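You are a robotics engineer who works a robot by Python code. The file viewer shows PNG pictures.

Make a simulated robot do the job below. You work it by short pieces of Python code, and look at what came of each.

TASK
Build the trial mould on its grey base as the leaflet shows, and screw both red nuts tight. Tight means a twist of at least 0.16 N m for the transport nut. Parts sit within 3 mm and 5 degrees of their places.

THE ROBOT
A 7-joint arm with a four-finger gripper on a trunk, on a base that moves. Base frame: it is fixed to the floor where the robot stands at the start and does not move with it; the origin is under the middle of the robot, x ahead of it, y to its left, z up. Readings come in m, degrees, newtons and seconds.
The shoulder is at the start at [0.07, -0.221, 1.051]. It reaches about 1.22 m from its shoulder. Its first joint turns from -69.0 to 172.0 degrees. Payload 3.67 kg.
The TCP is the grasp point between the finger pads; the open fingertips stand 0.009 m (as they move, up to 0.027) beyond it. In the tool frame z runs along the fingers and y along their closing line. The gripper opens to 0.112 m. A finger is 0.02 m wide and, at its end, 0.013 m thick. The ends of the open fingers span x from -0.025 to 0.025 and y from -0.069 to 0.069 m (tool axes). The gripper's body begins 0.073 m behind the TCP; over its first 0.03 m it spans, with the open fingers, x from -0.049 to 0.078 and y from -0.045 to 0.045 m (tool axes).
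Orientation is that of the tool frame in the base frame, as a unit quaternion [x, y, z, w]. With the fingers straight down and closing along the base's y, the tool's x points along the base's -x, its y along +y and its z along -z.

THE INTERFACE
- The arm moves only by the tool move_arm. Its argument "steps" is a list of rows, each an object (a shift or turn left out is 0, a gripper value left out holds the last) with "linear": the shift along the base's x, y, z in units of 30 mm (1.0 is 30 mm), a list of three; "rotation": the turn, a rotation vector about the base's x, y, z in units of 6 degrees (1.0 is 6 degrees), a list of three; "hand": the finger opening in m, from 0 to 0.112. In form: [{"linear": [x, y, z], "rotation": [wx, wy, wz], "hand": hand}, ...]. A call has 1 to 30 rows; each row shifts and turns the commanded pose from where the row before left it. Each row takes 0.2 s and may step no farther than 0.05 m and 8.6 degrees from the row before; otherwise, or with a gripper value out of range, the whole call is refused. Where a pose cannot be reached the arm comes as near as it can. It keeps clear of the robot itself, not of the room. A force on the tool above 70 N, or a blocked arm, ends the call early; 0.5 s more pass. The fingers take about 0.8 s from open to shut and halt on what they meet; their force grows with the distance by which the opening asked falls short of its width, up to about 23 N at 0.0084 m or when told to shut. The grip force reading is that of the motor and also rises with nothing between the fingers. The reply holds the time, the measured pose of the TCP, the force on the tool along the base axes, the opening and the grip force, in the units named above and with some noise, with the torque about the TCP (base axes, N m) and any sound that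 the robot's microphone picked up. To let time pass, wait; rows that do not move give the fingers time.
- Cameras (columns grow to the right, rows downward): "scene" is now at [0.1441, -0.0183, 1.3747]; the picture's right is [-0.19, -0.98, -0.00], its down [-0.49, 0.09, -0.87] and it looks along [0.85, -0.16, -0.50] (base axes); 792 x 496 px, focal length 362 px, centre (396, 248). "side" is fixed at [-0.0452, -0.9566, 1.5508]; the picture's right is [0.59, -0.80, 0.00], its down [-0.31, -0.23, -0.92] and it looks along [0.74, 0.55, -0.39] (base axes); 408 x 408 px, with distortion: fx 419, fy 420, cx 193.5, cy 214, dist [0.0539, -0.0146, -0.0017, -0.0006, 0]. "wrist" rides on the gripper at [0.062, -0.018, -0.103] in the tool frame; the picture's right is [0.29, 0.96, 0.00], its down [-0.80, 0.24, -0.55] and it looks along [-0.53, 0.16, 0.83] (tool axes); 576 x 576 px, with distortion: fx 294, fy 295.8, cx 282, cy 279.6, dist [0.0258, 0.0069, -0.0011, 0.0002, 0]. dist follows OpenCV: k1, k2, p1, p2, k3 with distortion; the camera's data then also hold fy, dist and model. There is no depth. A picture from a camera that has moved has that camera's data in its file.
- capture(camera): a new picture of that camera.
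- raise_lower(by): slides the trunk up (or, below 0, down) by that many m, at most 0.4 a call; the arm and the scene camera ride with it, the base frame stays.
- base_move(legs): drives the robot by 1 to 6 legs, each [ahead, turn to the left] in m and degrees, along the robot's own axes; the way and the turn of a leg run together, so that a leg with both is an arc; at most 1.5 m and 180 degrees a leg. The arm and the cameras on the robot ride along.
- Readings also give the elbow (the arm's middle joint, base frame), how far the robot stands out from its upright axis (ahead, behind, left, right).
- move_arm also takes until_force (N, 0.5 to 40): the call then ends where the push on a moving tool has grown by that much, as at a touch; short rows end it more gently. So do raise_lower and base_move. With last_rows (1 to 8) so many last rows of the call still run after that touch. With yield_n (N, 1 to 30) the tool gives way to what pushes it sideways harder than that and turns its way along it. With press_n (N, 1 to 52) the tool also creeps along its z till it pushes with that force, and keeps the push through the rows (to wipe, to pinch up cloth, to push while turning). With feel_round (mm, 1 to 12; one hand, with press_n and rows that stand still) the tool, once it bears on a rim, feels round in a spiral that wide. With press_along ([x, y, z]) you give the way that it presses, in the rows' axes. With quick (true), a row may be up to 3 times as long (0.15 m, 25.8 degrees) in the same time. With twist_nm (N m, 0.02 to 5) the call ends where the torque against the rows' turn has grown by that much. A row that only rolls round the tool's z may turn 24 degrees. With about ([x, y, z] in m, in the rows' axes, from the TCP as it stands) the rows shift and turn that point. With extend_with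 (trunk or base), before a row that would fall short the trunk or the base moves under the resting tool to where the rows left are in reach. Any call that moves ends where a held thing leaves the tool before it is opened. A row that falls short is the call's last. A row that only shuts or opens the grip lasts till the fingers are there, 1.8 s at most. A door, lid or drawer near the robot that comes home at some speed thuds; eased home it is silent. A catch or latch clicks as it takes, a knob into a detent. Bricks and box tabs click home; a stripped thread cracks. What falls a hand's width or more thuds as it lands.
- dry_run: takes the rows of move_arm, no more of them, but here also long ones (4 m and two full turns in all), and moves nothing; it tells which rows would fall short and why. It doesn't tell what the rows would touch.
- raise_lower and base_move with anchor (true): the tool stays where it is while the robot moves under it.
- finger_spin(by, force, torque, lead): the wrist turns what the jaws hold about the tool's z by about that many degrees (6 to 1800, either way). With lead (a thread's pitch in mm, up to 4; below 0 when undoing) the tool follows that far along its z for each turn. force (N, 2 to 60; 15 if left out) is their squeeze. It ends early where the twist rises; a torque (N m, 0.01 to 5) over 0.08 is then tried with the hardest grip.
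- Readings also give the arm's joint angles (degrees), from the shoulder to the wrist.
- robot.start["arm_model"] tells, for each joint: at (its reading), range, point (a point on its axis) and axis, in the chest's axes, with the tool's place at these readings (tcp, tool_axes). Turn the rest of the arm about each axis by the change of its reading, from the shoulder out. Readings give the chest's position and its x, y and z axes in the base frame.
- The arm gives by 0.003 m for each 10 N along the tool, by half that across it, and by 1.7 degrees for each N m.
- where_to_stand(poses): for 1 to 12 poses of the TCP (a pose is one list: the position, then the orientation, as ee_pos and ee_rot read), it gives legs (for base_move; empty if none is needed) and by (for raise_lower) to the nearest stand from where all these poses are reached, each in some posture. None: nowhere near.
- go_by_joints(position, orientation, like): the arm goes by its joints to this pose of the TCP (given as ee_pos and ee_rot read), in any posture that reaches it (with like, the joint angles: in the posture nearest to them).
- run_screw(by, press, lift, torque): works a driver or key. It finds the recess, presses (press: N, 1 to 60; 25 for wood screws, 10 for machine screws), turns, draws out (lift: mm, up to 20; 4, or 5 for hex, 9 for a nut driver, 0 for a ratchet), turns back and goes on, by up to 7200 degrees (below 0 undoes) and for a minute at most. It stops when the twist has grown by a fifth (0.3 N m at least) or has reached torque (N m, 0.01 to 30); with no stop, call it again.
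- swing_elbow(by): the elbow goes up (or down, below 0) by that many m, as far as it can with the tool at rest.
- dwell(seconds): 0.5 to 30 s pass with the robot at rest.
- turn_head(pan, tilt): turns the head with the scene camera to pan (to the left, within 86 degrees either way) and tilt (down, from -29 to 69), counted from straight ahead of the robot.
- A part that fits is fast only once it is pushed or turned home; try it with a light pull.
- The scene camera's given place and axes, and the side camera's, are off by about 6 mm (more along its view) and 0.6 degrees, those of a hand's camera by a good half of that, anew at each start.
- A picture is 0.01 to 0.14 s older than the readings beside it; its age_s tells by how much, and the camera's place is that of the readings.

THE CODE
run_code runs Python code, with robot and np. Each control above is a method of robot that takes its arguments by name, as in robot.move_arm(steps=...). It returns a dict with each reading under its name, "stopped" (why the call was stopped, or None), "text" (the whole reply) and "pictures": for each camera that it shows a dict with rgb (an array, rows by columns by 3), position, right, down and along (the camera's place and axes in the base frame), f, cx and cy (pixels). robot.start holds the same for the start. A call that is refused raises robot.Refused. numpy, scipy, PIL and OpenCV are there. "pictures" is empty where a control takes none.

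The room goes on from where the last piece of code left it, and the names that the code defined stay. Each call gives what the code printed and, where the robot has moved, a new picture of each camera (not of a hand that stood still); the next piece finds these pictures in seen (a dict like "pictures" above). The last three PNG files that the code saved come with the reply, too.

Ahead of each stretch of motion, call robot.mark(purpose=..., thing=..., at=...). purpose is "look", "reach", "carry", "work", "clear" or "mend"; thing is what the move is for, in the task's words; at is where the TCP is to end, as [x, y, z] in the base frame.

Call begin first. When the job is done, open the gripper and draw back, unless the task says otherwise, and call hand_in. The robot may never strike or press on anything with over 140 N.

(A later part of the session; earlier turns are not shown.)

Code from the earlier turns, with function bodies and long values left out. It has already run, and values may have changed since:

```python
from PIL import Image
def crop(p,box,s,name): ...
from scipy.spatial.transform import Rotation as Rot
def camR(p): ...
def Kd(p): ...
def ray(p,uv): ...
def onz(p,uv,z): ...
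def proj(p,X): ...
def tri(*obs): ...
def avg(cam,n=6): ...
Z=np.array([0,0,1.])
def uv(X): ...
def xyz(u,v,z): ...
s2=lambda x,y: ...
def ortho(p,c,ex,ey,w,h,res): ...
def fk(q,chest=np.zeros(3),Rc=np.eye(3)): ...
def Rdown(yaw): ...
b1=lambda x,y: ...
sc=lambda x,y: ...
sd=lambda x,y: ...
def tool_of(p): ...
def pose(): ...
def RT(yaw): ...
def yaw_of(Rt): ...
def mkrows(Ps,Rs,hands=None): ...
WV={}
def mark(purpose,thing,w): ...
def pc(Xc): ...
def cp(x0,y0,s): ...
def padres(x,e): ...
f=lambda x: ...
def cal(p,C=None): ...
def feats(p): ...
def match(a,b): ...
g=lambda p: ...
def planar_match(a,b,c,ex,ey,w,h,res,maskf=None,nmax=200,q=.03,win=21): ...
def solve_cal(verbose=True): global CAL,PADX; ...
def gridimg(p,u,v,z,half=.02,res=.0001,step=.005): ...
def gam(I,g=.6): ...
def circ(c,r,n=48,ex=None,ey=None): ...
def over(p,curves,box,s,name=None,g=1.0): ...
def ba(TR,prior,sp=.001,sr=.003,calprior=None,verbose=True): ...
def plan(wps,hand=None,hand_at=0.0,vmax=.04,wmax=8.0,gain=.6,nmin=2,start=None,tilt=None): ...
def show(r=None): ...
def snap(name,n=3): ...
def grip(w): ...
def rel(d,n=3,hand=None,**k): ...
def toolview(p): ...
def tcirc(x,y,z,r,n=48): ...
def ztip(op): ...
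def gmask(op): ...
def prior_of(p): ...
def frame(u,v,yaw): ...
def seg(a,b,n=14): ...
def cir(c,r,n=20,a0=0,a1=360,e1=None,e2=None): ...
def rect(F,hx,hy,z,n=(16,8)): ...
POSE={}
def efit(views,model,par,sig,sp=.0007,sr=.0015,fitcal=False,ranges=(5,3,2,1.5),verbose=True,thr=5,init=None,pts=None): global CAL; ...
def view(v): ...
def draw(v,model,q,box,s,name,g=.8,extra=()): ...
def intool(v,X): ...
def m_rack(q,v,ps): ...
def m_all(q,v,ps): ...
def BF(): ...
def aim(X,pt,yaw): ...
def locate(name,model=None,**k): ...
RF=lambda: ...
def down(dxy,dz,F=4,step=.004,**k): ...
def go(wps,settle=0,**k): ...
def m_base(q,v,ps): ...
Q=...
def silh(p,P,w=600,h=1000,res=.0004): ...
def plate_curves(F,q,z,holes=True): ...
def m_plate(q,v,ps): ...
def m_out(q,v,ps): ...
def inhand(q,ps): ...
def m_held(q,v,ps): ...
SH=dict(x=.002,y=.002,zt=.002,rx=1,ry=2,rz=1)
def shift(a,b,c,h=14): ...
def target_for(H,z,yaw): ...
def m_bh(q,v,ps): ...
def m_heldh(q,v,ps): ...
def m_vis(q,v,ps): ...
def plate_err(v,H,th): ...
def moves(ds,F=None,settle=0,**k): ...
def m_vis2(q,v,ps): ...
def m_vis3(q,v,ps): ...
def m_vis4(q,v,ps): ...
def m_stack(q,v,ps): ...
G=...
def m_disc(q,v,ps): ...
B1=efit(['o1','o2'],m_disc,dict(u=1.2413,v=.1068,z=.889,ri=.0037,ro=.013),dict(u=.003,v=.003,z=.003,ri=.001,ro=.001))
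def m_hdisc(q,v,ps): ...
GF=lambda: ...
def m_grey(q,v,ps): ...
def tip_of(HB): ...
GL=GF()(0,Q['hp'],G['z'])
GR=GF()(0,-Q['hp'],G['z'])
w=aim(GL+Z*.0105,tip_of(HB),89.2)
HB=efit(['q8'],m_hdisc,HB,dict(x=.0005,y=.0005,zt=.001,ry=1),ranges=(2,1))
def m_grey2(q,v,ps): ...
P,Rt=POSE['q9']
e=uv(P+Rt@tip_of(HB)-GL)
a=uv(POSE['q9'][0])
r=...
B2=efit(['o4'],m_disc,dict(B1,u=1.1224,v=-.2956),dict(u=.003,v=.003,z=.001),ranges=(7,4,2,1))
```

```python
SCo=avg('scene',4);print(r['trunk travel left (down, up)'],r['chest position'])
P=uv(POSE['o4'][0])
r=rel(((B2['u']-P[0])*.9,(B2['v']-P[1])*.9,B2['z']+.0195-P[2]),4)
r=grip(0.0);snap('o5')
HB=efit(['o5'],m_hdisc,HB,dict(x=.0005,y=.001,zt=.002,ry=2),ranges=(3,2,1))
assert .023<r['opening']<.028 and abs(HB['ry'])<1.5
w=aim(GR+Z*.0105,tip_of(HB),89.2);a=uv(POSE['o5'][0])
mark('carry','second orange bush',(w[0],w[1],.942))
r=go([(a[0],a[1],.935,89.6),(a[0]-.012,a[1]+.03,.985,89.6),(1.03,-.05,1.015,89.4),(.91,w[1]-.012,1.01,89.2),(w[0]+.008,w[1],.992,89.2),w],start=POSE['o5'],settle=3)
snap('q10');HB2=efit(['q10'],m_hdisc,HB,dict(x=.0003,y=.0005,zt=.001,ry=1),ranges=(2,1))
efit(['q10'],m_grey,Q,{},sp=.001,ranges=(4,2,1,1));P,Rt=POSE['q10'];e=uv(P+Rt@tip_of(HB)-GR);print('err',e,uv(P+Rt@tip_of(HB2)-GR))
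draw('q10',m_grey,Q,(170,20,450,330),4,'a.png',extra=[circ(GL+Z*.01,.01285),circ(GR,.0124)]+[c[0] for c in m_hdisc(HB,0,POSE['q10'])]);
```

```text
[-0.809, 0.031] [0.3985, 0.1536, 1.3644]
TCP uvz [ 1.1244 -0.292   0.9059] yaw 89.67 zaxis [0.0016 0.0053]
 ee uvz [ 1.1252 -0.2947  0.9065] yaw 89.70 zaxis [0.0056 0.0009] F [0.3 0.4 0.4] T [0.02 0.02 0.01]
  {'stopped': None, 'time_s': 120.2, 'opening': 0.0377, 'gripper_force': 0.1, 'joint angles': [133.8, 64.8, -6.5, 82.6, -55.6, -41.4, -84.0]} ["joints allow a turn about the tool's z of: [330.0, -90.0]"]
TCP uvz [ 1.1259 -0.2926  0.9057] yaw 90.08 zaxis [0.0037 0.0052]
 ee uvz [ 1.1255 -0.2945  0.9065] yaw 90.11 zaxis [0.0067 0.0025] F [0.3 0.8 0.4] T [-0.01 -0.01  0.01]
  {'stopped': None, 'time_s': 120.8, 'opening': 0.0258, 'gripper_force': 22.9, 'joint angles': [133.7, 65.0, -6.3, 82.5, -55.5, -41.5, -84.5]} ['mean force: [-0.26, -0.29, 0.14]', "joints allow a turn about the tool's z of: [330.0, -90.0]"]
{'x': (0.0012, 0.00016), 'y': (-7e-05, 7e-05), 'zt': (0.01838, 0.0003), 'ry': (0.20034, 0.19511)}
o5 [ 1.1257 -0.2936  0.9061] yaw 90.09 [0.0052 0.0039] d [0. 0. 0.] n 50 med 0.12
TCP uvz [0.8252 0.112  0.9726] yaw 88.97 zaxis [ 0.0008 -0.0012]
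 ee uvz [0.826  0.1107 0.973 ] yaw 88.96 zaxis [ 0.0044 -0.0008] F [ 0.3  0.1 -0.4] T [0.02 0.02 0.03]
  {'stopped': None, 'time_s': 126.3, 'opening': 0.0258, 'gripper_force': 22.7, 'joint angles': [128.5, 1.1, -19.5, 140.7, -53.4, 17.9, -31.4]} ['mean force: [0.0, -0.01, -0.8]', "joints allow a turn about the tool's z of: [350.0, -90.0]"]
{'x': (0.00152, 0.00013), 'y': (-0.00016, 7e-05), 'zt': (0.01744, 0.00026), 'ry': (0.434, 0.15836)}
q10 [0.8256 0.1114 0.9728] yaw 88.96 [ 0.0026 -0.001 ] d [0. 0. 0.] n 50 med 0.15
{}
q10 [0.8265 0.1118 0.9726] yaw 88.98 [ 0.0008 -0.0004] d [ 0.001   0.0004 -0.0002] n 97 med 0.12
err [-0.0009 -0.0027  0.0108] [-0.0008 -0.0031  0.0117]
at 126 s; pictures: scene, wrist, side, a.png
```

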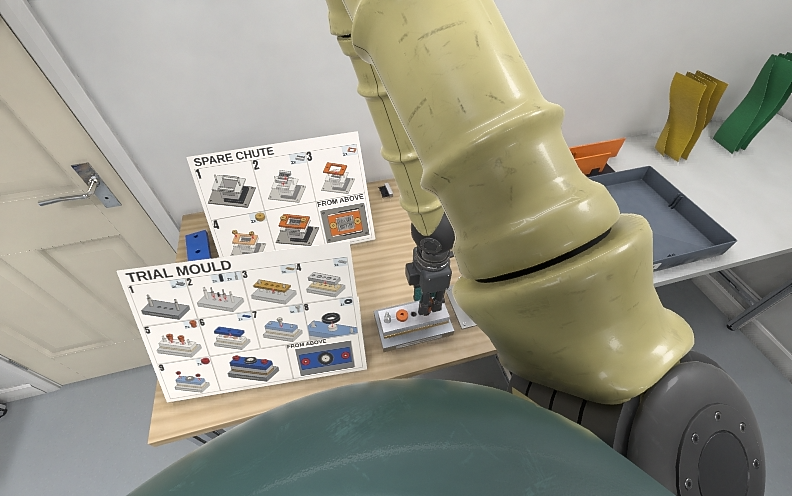

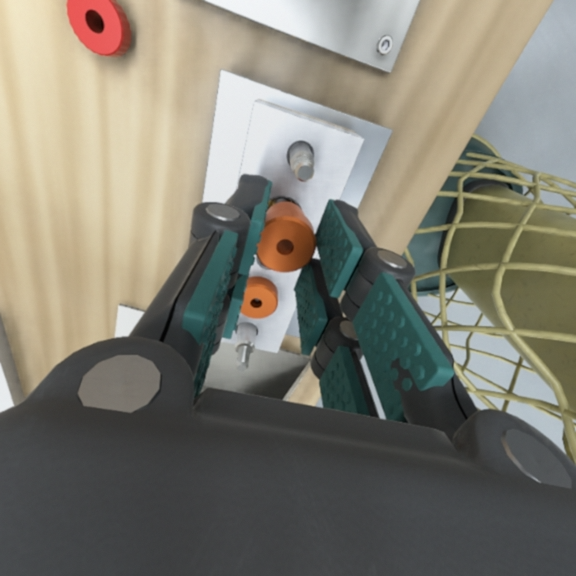

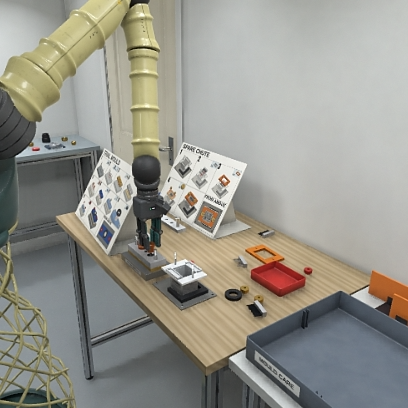

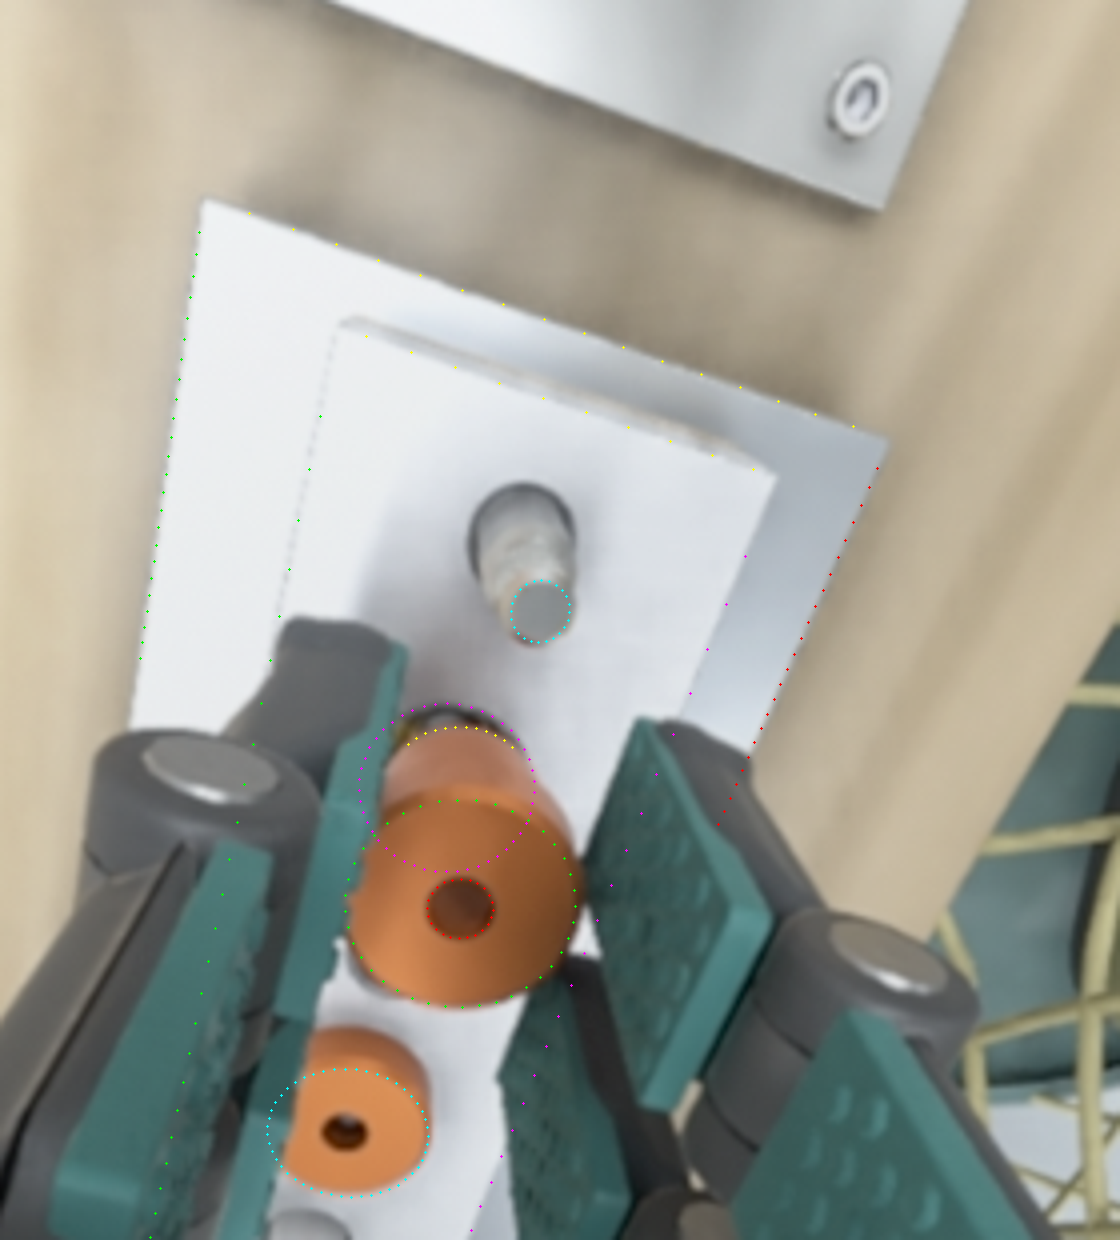

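```python
r=moves([(.0005,.0015,-.002),(.0003,.0009,-.002)],settle=2)
snap('q11');efit(['q11'],m_grey,Q,{},sp=.001,ranges=(4,2,1,1));P,Rt=POSE['q11'];e=uv(P+Rt@tip_of(HB)-GR);print('err',e)
assert np.hypot(*e[:2])<.0015
r=down(-e[:2]*.8,e[2]+.0215,F=7)
snap('q12');efit(['q12'],m_grey,Q,{},sp=.001,ranges=(4,2,1,1));P,Rt=POSE['q12'];e=uv(P+Rt@tip_of(HB)-GR);print('err',e)
draw('q12',m_grey,Q,(170,20,450,330),4,'a.png',extra=[c[0] for c in m_hdisc(HB,0,POSE['q12'])])
Image.fromarray(np.hstack([gridimg(view(v),1.2,.62,.885,half=.12,res=.0004,step=.02) for v in ('r9','s1')])).save('b.png')
crop(WV['r9'],(420,280,576,420),7,'c.png')
```

```text
TCP uvz [0.8272 0.1141 0.969 ] yaw 89.02 zaxis [ 0.0028 -0.0021]
 ee uvz [0.8268 0.1113 0.9702] yaw 88.96 zaxis [ 0.0044 -0.0008] F [-0.2  0.5 -1.4] T [-0.02 -0.02  0.  ]
  {'stopped': None, 'time_s': 127.1, 'opening': 0.0258, 'gripper_force': 23.0, 'joint angles': [128.0, 0.9, -19.2, 140.4, -53.0, 18.1, -31.3]} ['mean force: [0.27, -0.31, -0.77]', "joints allow a turn about the tool's z of: [350.0, -90.0]"]
{}
q11 [0.8276 0.1134 0.9691] yaw 89.00 [ 0.001  -0.0015] d [ 0.0005  0.0007 -0.0005] n 98 med 0.12
err [ 0.0002 -0.0011  0.0074]
TCP uvz [0.8266 0.1158 0.9408] yaw 89.00 zaxis [ 0.0007 -0.0004]
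 ee uvz [0.8267 0.1142 0.9418] yaw 89.12 zaxis [ 0.0016 -0.0012] F [ 1.1 -1.1  2.2] T [-0.02  0.05 -0.03]
  {'stopped': None, 'time_s': 129.2, 'opening': 0.0258, 'gripper_force': 23.1, 'joint angles': [123.4, -0.5, -19.3, 138.7, -50.5, 21.1, -32.2]} ["joints allow a turn about the tool's z of: [350.0, -80.0]"]
{}
q12 [0.8277 0.1142 0.941 ] yaw 88.95 [ 0.0019 -0.0005] d [ 0.0011 -0.0008 -0.0003] n 97 med 0.09
err [ 0.0004 -0.0003 -0.0208]
at 129 s; pictures: scene, wrist, side, a.png, b.png, c.png
```

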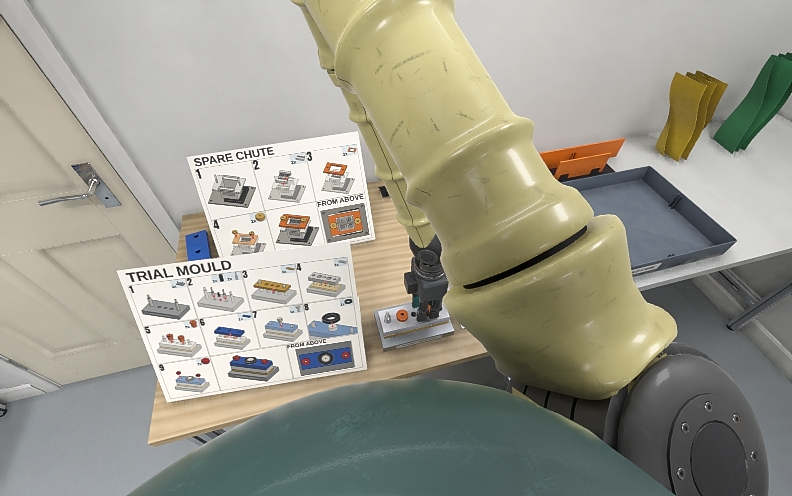

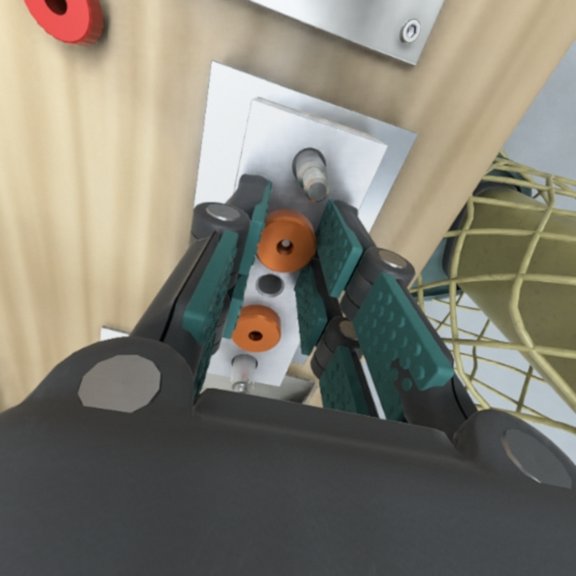

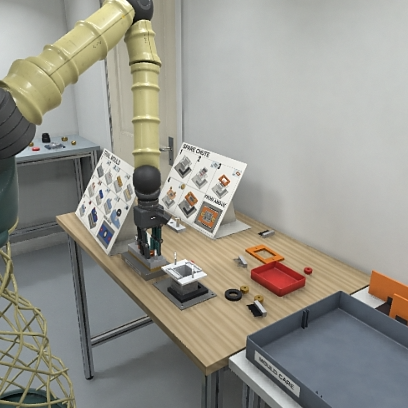

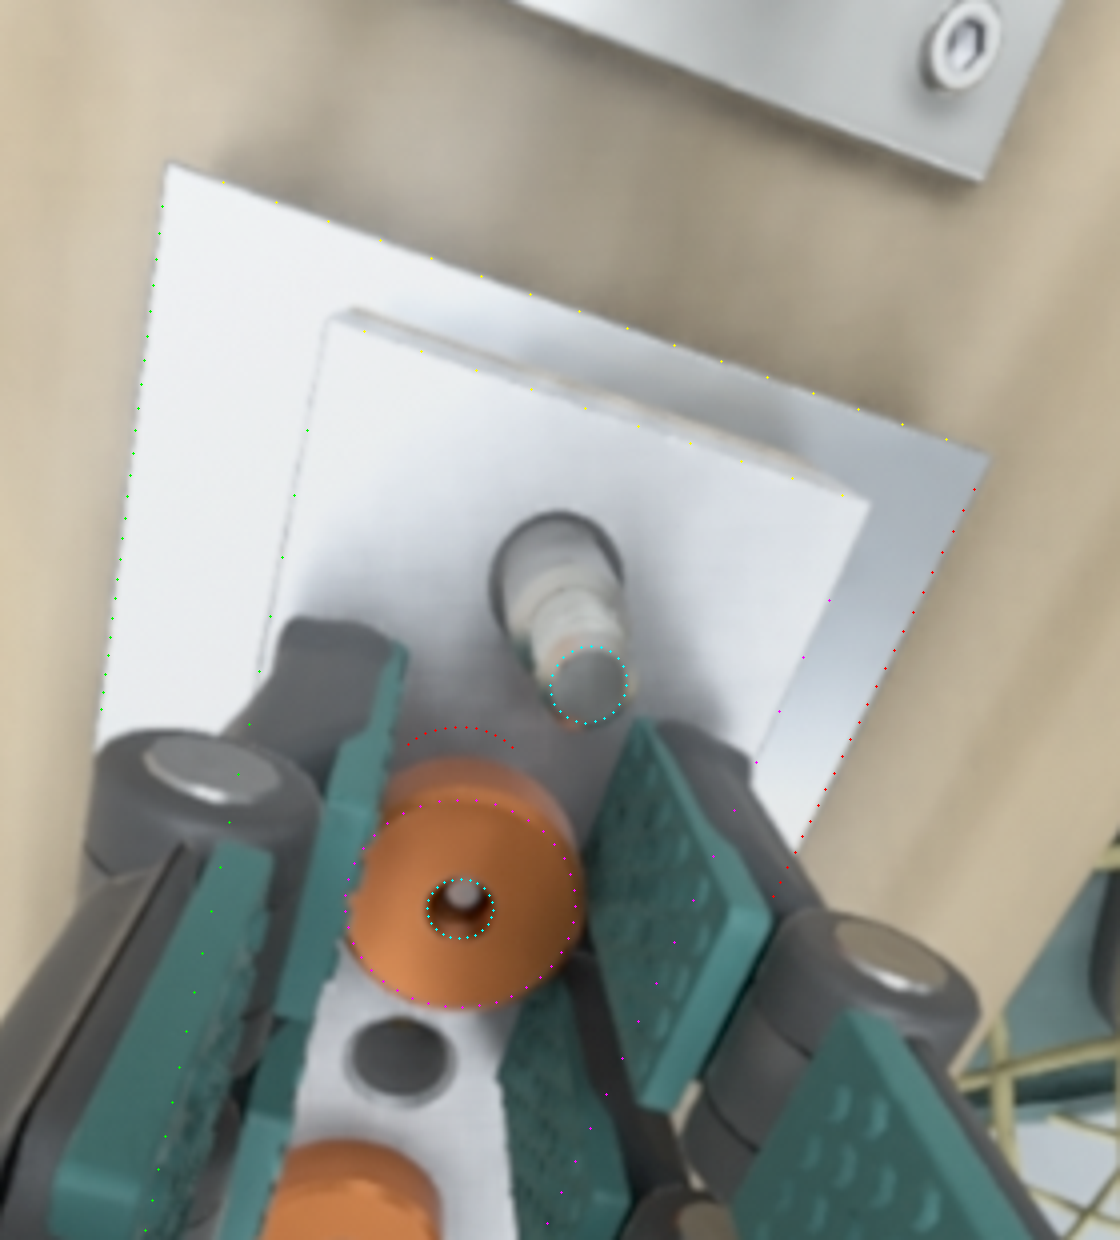

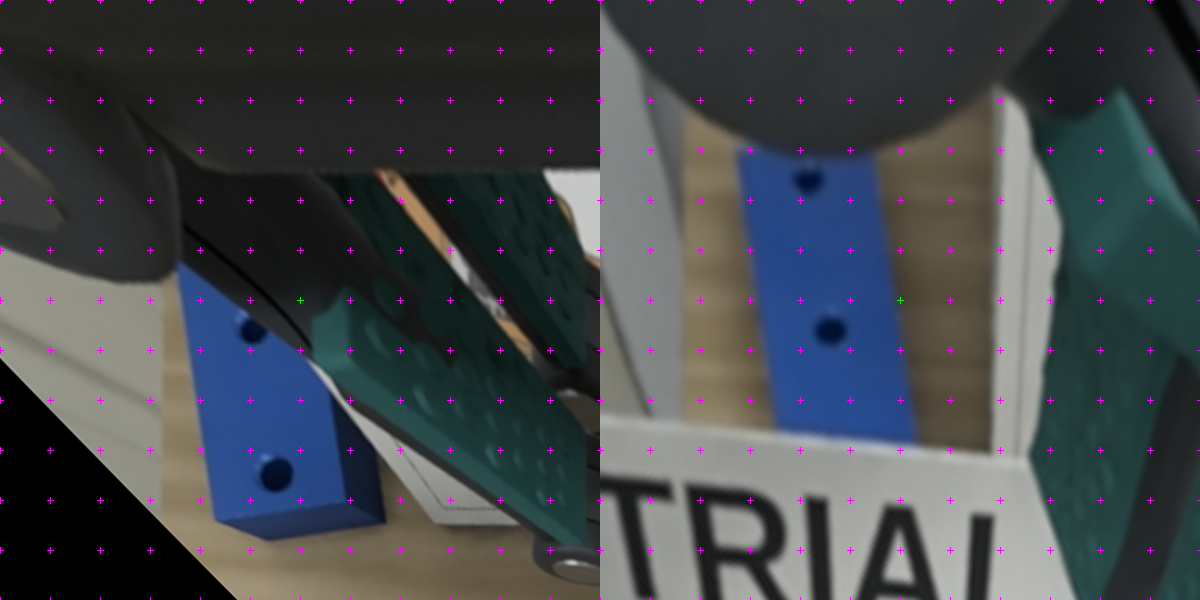

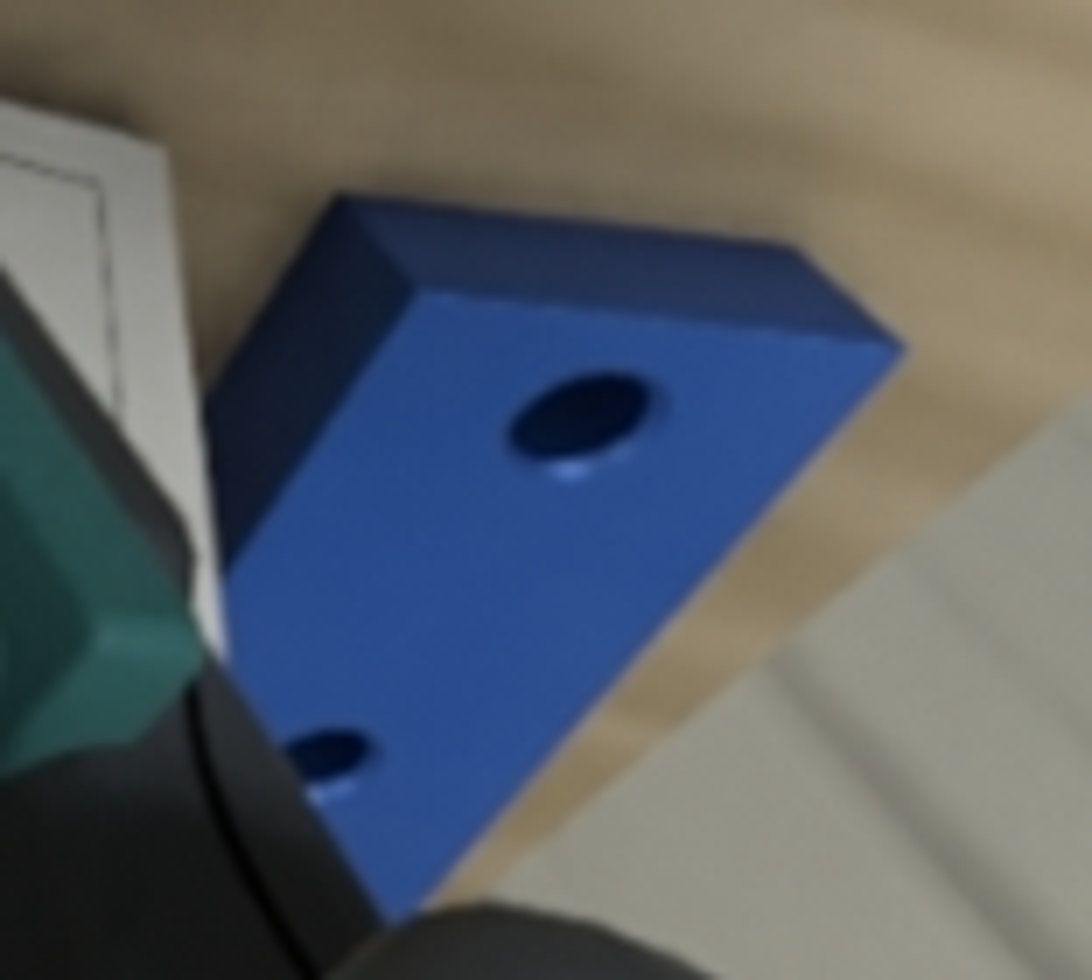

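```python
mark('clear','second orange bush',(.828,.114,.99))
r=grip(.038);a=uv(POSE['q12'][0])
mark('reach','blue plate',(1.197,.649,.89))
r=go([(a[0],a[1],.975,89),(a[0]+.035,a[1]+.003,1.005,87),(1.02,.18,1.04,62),(1.075,.4,1.05,32),(1.1,.61,1.04,11),(1.175,.655,.99,8.5),(1.197,.653,.945,8.5)],start=POSE['q12'],hand=.066,hand_at=.25,settle=1,vmax=.042)
print(uv(np.array(r['elbow'])),r['chest position'])
snap('u1')
Image.fromarray(gridimg(view('u1'),1.197,.649,.877,half=.1,res=.0002,step=.02)).save('a.png')
```

```text
TCP uvz [0.8282 0.1157 0.9413] yaw 89.14 zaxis [-0.0013  0.0013]
 ee uvz [0.8268 0.1144 0.9417] yaw 88.87 zaxis [-0.0012 -0.0016] F [ 0.3 -0.1  1.2] T [ 0.02 -0.   -0.03]
  {'stopped': None, 'time_s': 129.8, 'opening': 0.038, 'gripper_force': 0.1, 'joint angles': [123.4, -0.4, -19.2, 138.7, -50.7, 21.0, -32.1]} ['mean force: [-0.3, -0.67, 1.35]', "joints allow a turn about the tool's z of: [350.0, -80.0]"]
TCP uvz [1.1971 0.6541 0.945 ] yaw 8.75 zaxis [-0.001   0.0015]
 ee uvz [1.1965 0.6529 0.9451] yaw 8.52 zaxis [-0.0024  0.0015] F [ 0.1 -0.7 -0.7] T [-0.01 -0.03 -0.02]
  {'stopped': None, 'time_s': 135.0, 'opening': 0.0663, 'gripper_force': 0.0, 'joint angles': [102.4, -13.7, 10.3, 50.5, -9.0, -52.2, 31.2]} ["joints allow a turn about the tool's z of: [110.0, -220.0]"]
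[0.8845 0.4037 1.4354] [0.3971, 0.1896, 1.3596]
at 135 s; pictures: scene, wrist, side, a.png
```

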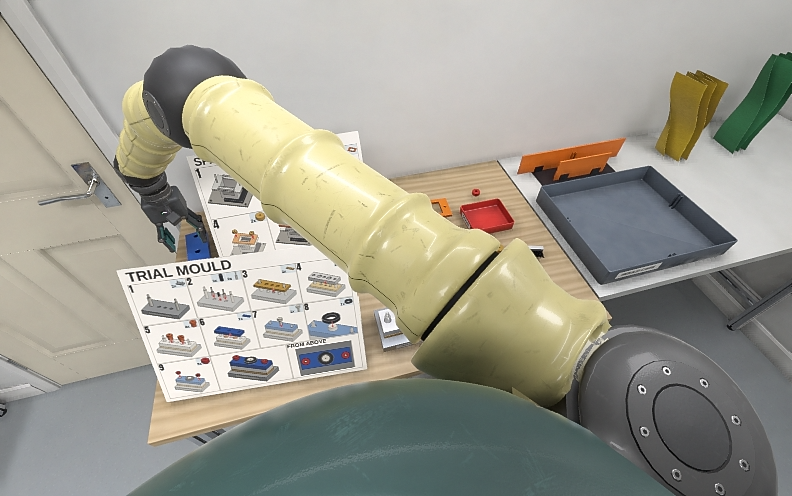

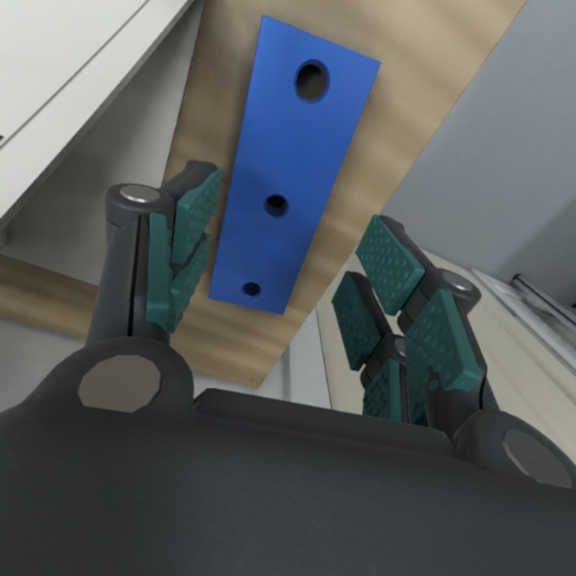

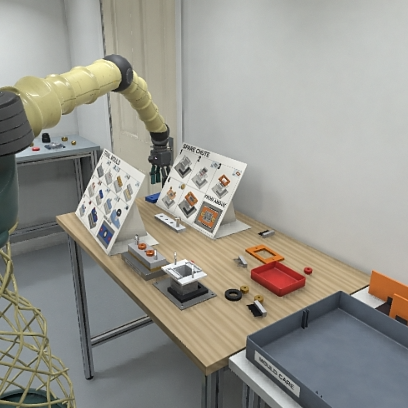

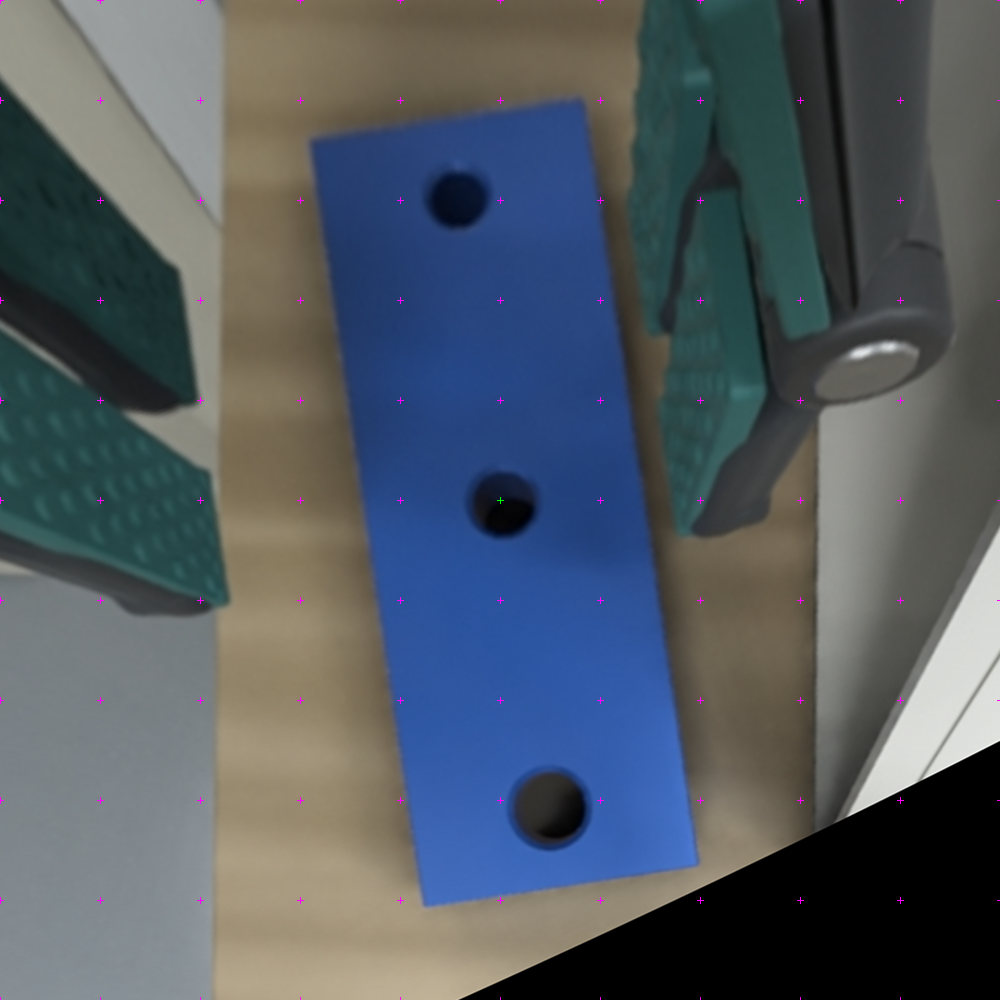

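```python
PU=dict(u=1.1965,v=.648,yaw=98.4,z=.877,w=.02766,l=.0776,pp=Q['pp'],hp=Q['hp'],rA=.00846)
PU=efit(['u1'],m_out,PU,dict(u=.003,v=.003,yaw=1,z=.003))
w=(PU['u'],PU['v'],PU['z']+.0135,PU['yaw']-90)
r=go([(w[0],w[1],w[2]+.022,w[3]),w],start=POSE['u1'],vmax=.014,settle=1)
snap('u2');efit(['u2'],m_out,PU,{},sp=.001,ranges=(4,2,1));e=intool('u2',xyz(PU['u'],PU['v'],PU['z']));print(e)
assert r['stopped'] is None and abs(e[1])<.003
r=grip(0.0);snap('u3')
H=dict(PU);H.update(x=e[0],y=0,zt=e[2],rx=0,ry=0,rz=0)
H=efit(['u3'],m_held,H,SH,ranges=(3,2,1));H=efit(['u3'],m_heldh,H,SH,ranges=(1,1))
draw('u3',m_heldh,H,(130,0,480,420),3,'a.png');
```

```text
{'u': (1.19664, 0.00069), 'v': (0.64829, 0.00069), 'yaw': (98.48033, 0.09498), 'z': (0.87759, 0.00069)}
u1 [1.1968 0.6535 0.945 ] yaw 8.63 [0.0001 0.0015] d [-0. -0. -0.] n 60 med 0.11
TCP uvz [1.1956 0.6482 0.8895] yaw 8.65 zaxis [-0.0013  0.0006]
 ee uvz [1.195  0.6476 0.8905] yaw 8.52 zaxis [-0.0024  0.0015] F [-0.4 -1.2  0. ] T [ 0.   -0.01  0.01]
  {'stopped': None, 'time_s': 136.4, 'opening': 0.0663, 'gripper_force': 0.1, 'joint angles': [97.7, -13.7, 9.1, 47.6, -9.4, -50.4, 30.9]} ["joints allow a turn about the tool's z of: [130.0, -220.0]"]
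{}
u2 [1.1957 0.6474 0.8923] yaw 8.56 [-0.0001  0.0009] d [ 0.0004 -0.0005  0.0023] n 45 med 0.10
[-0.0011  0.0008  0.0148]
TCP uvz [1.196  0.6482 0.8898] yaw 8.65 zaxis [-0.0013  0.0009]
 ee uvz [1.1953 0.6478 0.8907] yaw 8.52 zaxis [-0.0024  0.0015] F [-0.4 -0.   0.5] T [ 0.04 -0.19 -0.01]
  {'stopped': None, 'time_s': 137.5, 'opening': 0.0561, 'gripper_force': 22.6, 'joint angles': [97.6, -13.7, 9.1, 47.4, -9.4, -50.5, 30.9]} ['mean force: [-0.29, 0.38, 0.83]', "joints allow a turn about the tool's z of: [130.0, -220.0]"]
{'x': (-0.00063, 4e-05), 'y': (-0.00013, 5e-05), 'zt': (0.0135, 0.0001), 'rx': (0.02264, 0.32136), 'ry': (-0.03415, 0.07614), 'rz': (0.10311, 0.03948)}
u3 [1.1957 0.648  0.8902] yaw 8.58 [-0.0018  0.0012] d [-0.  0.  0.] n 47 med 0.05
{'x': (-0.00071, 3e-05), 'y': (-0.00015, 4e-05), 'zt': (0.01332, 9e-05), 'rx': (0.22759, 0.25155), 'ry': (0.12444, 0.06704), 'rz': (0.04837, 0.03953)}
u3 [1.1957 0.648  0.8902] yaw 8.58 [-0.0018  0.0012] d [ 0. -0.  0.] n 71 med 0.08
at 138 s; pictures: scene, wrist, side, a.png
```

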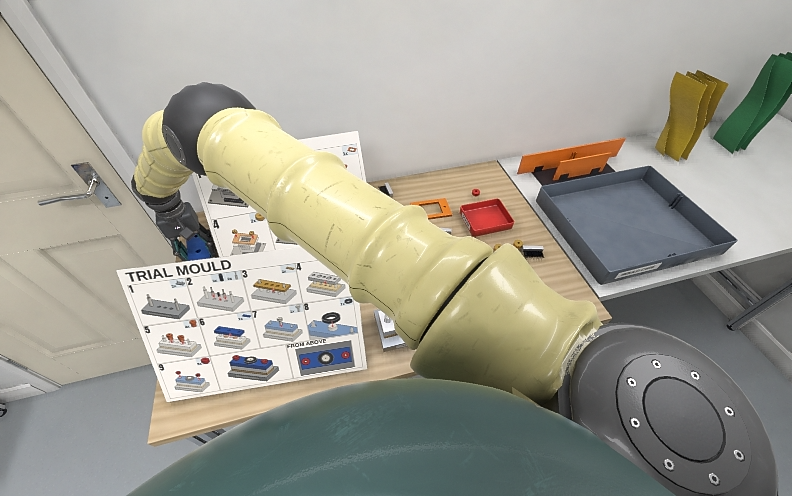

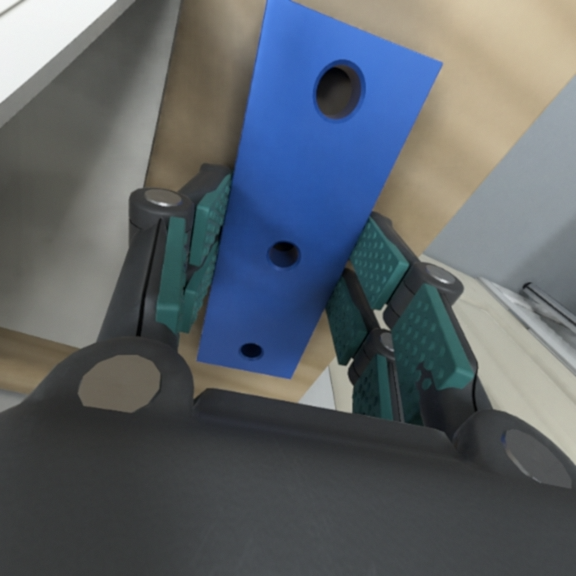

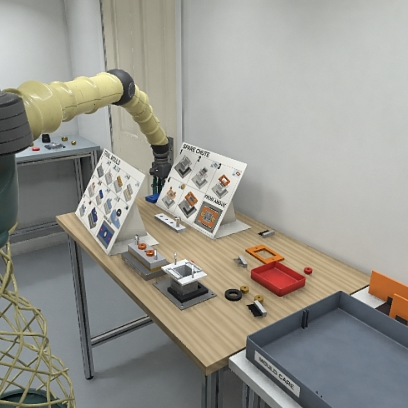

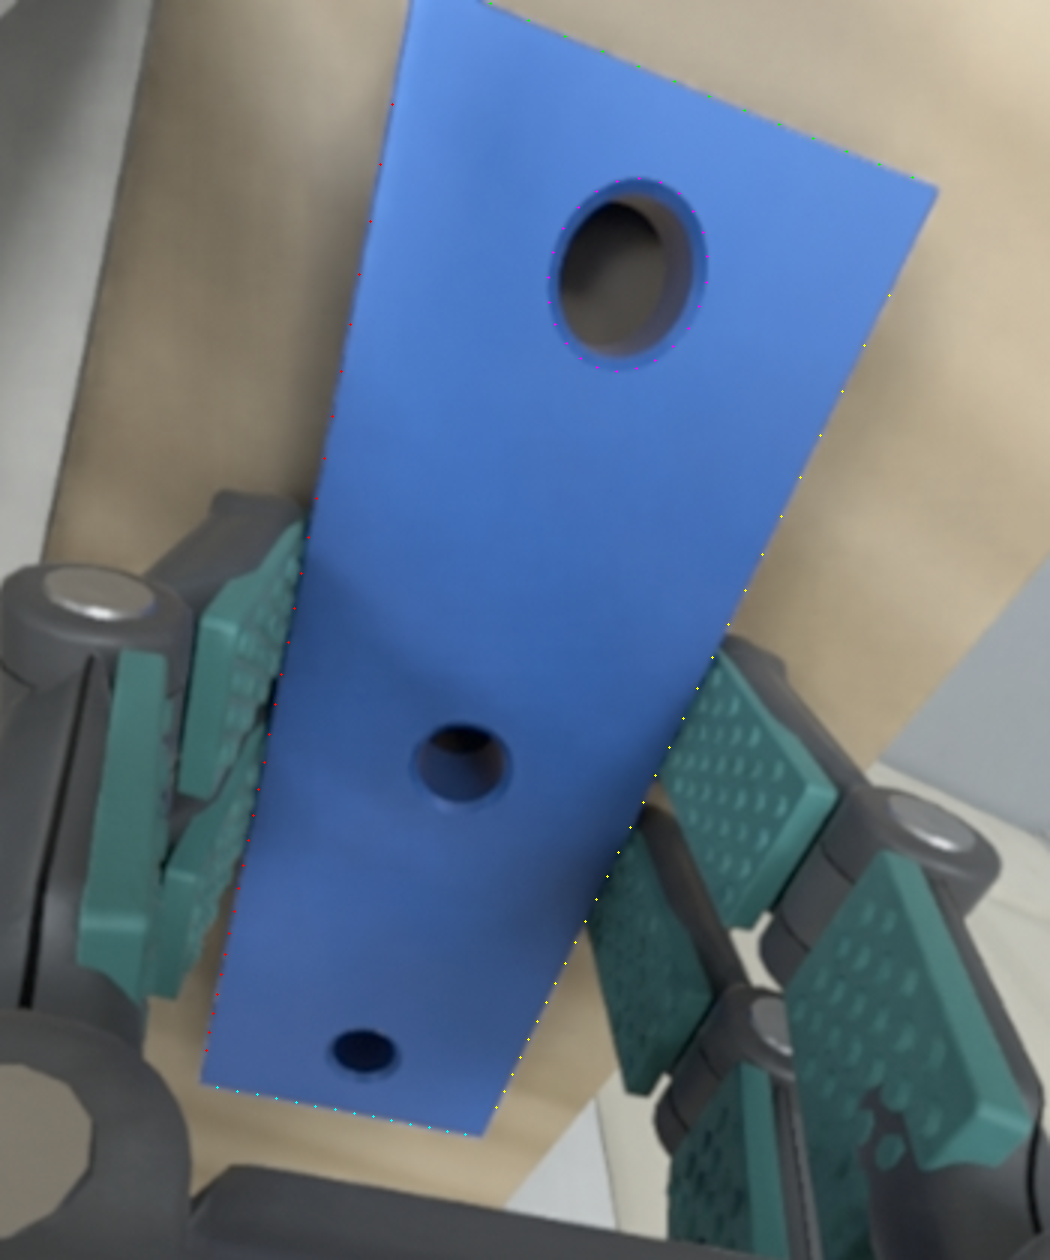

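```python
H.update(x=-.00067,y=-.00014,zt=.0134,rx=0,ry=0.04,rz=.06)
w=target_for(H,Q['pz']+.018+.008,-90);print(w);a=uv(POSE['u3'][0])
mark('carry','blue plate',(w[0],w[1],.944))
r=go([(a[0],a[1]+.001,.925,8.5),(1.16,.66,1.0,8),(1.09,.63,1.04,-2),(1.075,.42,1.045,-38),(1.04,.2,1.03,-75),(.95,.13,1.015,-88),(.875,.133,1.003,w[3]),(w[0]+.006,w[1],.996,w[3]),w],start=POSE['u3'],vmax=.04,settle=3)
snap('q13')
H13=efit(['q13'],m_heldh,H,SH,ranges=(2,1,1))
def m_visL(q,v,ps):
    F=BF();return [seg(F(-Q['bw'],Q['bl'],Q['bz']),F(-Q['bw'],.01,Q['bz']),24),seg(F(-Q['bw'],Q['bl'],Q['bz']),F(-Q['bw']+.009,Q['bl'],Q['bz']),10),cir(F(0,Q['pp'],Q['pz']),Q['sr'],24)]
efit(['q13'],m_visL,Q,{},sp=.001,ranges=(3,2,1,1),thr=2.5)
e=plate_err('q13',H,.018)
draw('q13',m_heldh,H,(180,0,460,200),5,'a.png',extra=[c[0] for c in m_visL(0,0,0)]);
```

```text
(np.float64(0.8277838279657511), np.float64(0.1419793183828714), np.float64(0.9859436414026987), np.float64(-90.71477746787619))
TCP uvz [0.8279 0.1422 0.9857] yaw -90.59 zaxis [-0.0018 -0.002 ]
 ee uvz [0.8279 0.1419 0.9858] yaw -90.62 zaxis [-0.0044  0.0007] F [-0.2  0.5 -3.7] T [0.01 0.01 0.04]
  {'stopped': None, 'time_s': 143.4, 'opening': 0.0561, 'gripper_force': 23.1, 'joint angles': [134.4, 13.5, -9.3, 140.9, 19.5, 8.2, 73.9]} ['mean force: [-0.3, -0.03, -3.69]', "joints allow a turn about the tool's z of: [170.0, -230.0]"]
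{'x': (-0.00069, 2e-05), 'y': (-0.00014, 4e-05), 'zt': (0.01314, 9e-05), 'rx': (0.33135, 0.26791), 'ry': (0.28339, 0.05793), 'rz': (-0.07482, 0.03835)}
q13 [0.8279 0.1421 0.9857] yaw -90.61 [-0.0031 -0.0006] d [0. 0. 0.] n 62 med 0.08
{}
q13 [0.8286 0.1427 0.9854] yaw -90.60 [-0.0032  0.0009] d [ 0.0007  0.0007 -0.0003] n 53 med 0.10
near hole [0.0006 0.0008 0.0716] far hole [0.0009 0.0008 0.0714] normal [ 0.0032 -0.0016  1.    ]
at 143 s; pictures: scene, wrist, side, a.png
```

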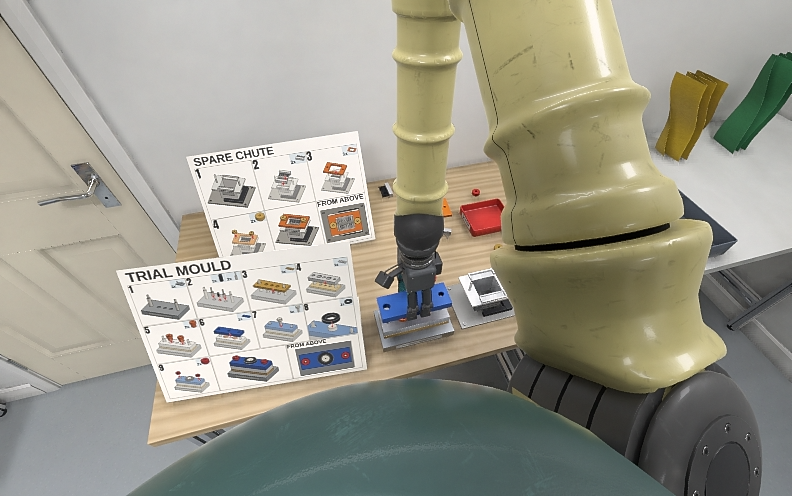

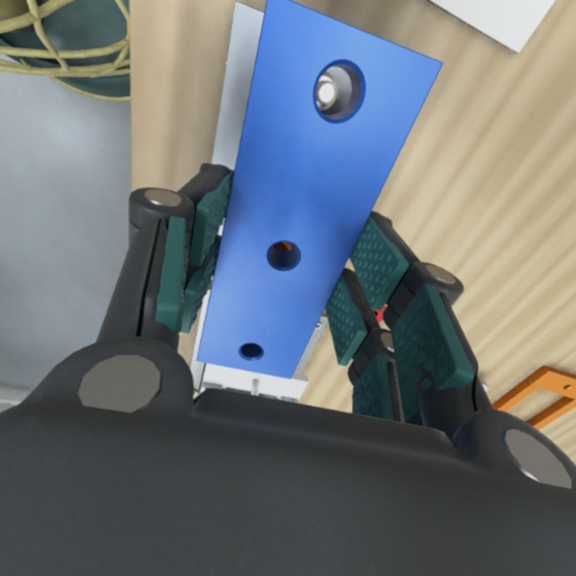

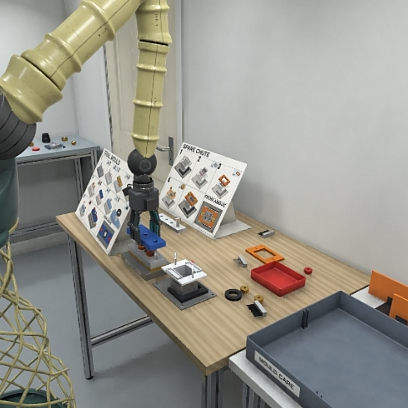

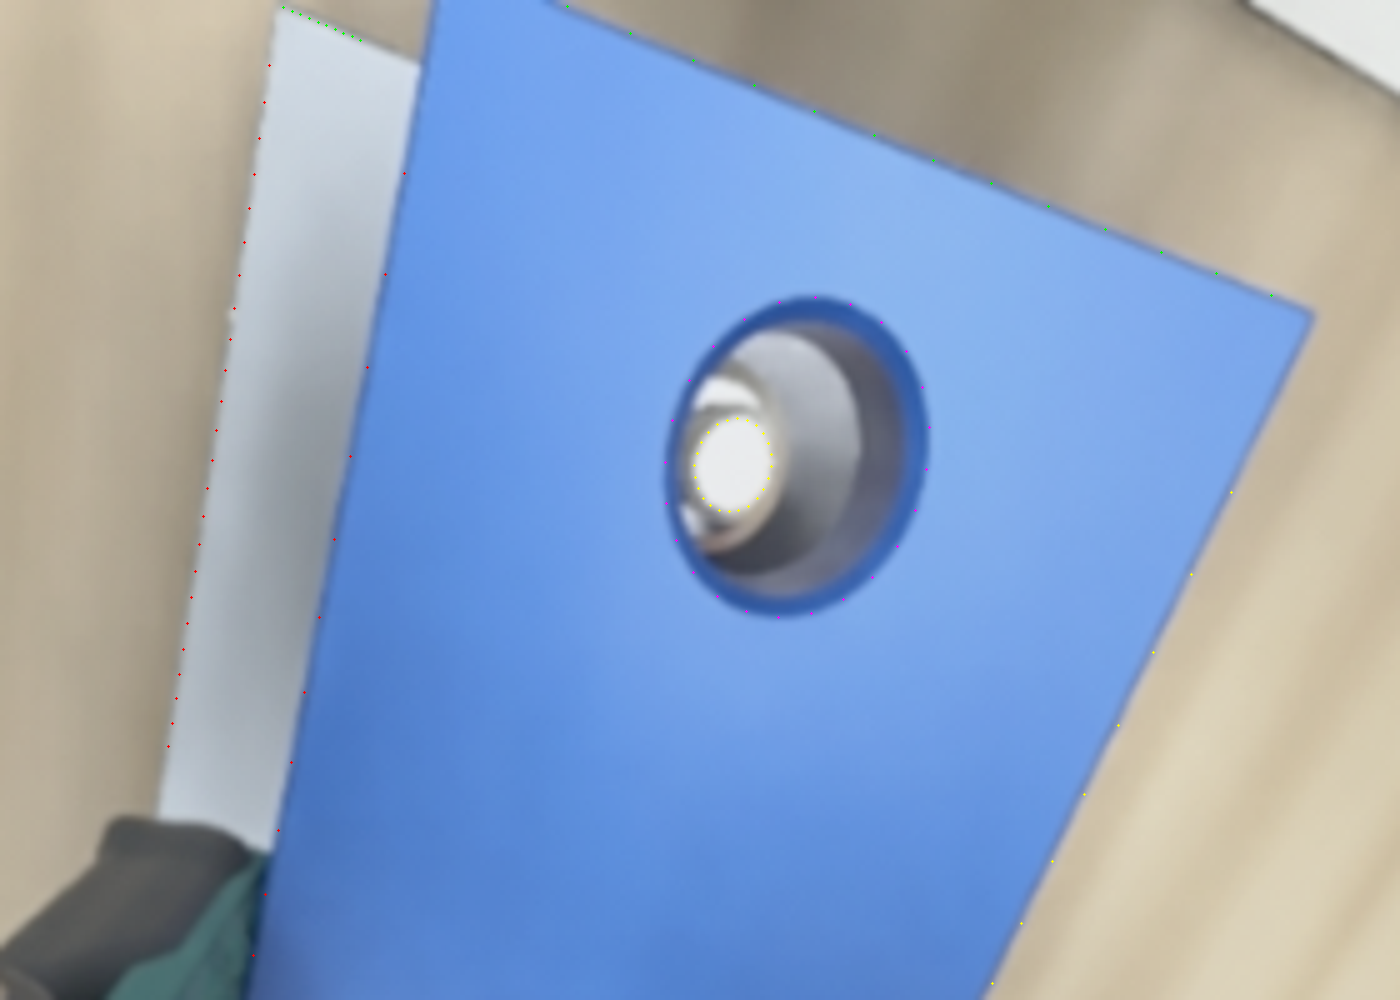

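```python
r=moves([(-.0004,-.0005,-.002,-.1),(-.0003,-.0002,-.003),(0,0,-.004),(0,0,-.005),(0,0,-.004)],F=6,settle=1)
snap('q14');efit(['q14'],m_visL,Q,{},sp=.001,ranges=(3,2,1,1),thr=2.5)
e=plate_err('q14',H,.018);m=(e[0]+e[1])/2
assert r['stopped'] is None and np.hypot(*m[:2])<.0015
n=int((m[2]-.031-.002)/.005);rest=m[2]-.031-.002-n*.005+.0015
r=moves([(-m[0]*.8,-m[1]*.8,-.002)]+[(0,0,-.005)]*n+[(0,0,-rest/2)]*2,F=9)
snap('q15')
def m_visL4(q,v,ps):
    F=BF();return [seg(F(s*Q['bw'],Q['bl'],Q['bz']),F(s*Q['bw'],.02,Q['bz']),24) for s in(-1,)]+[cir(F(0,s*Q['pp'],Q['pz']),Q['sr'],24) for s in(-1,1)]
efit(['q15'],m_visL4,Q,{},sp=.001,ranges=(4,2,1,1),thr=2.5)
e=plate_err('q15',H,.018)
draw('q15',m_heldh,H,(150,0,500,420),3,'a.png',extra=[c[0] for c in m_visL4(0,0,0)]);
crop(avg('side',4),(115,215,185,290),12,'b.png')
```

```text
TCP uvz [0.8271 0.1415 0.9678] yaw -90.64 zaxis [-0.0015 -0.0026]
 ee uvz [0.8276 0.1397 0.969 ] yaw -90.62 zaxis [-0.0044  0.0007] F [-0.1  0.1 -3.8] T [ 0.03  0.   -0.02]
  {'stopped': None, 'time_s': 144.8, 'opening': 0.0561, 'gripper_force': 22.9, 'joint angles': [131.9, 14.8, -8.6, 140.0, 19.2, 10.1, 73.7]} ["joints allow a turn about the tool's z of: [170.0, -220.0]"]
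{}
q14 [0.8277 0.1407 0.9681] yaw -90.61 [-0.0038 -0.0009] d [ 0.0003  0.0001 -0.0003] n 47 med 0.12
near hole [-0.0003 -0.0013  0.0542] far hole [-0.0001 -0.0013  0.0542] normal [0.0038 0.0002 1.    ]
TCP uvz [0.827  0.1425 0.9436] yaw -90.81 zaxis [-0.0006  0.0003]
 ee uvz [0.827  0.1415 0.9447] yaw -90.88 zaxis [-0.0016  0.0012] F [-1.7  0.3 -2.2] T [-0.1   0.01  0.01]
  {'stopped': "stopped in row 7: the force on the tool changed by as much as was asked; the commanded pose now lies on the row's line, as far along as the tool got", 'time_s': 147.1, 'opening': 0.0561, 'gripper_force': 23.2, 'joint angles': [128.5, 15.9, -7.6, 138.7, 17.8, 12.4, 75.0]} ["joints allow a turn about the tool's z of: [170.0, -210.0]"]
{}
q15 [0.8282 0.1421 0.9445] yaw -90.71 [-0.0018  0.0005] d [0.0012 0.     0.0004] n 70 med 0.11
near hole [0.0003 0.0001 0.0307] far hole [0.0003 0.0001 0.0305] normal [ 0.0018 -0.0012  1.    ]
at 147 s; pictures: scene, wrist, side, a.png, b.png
```

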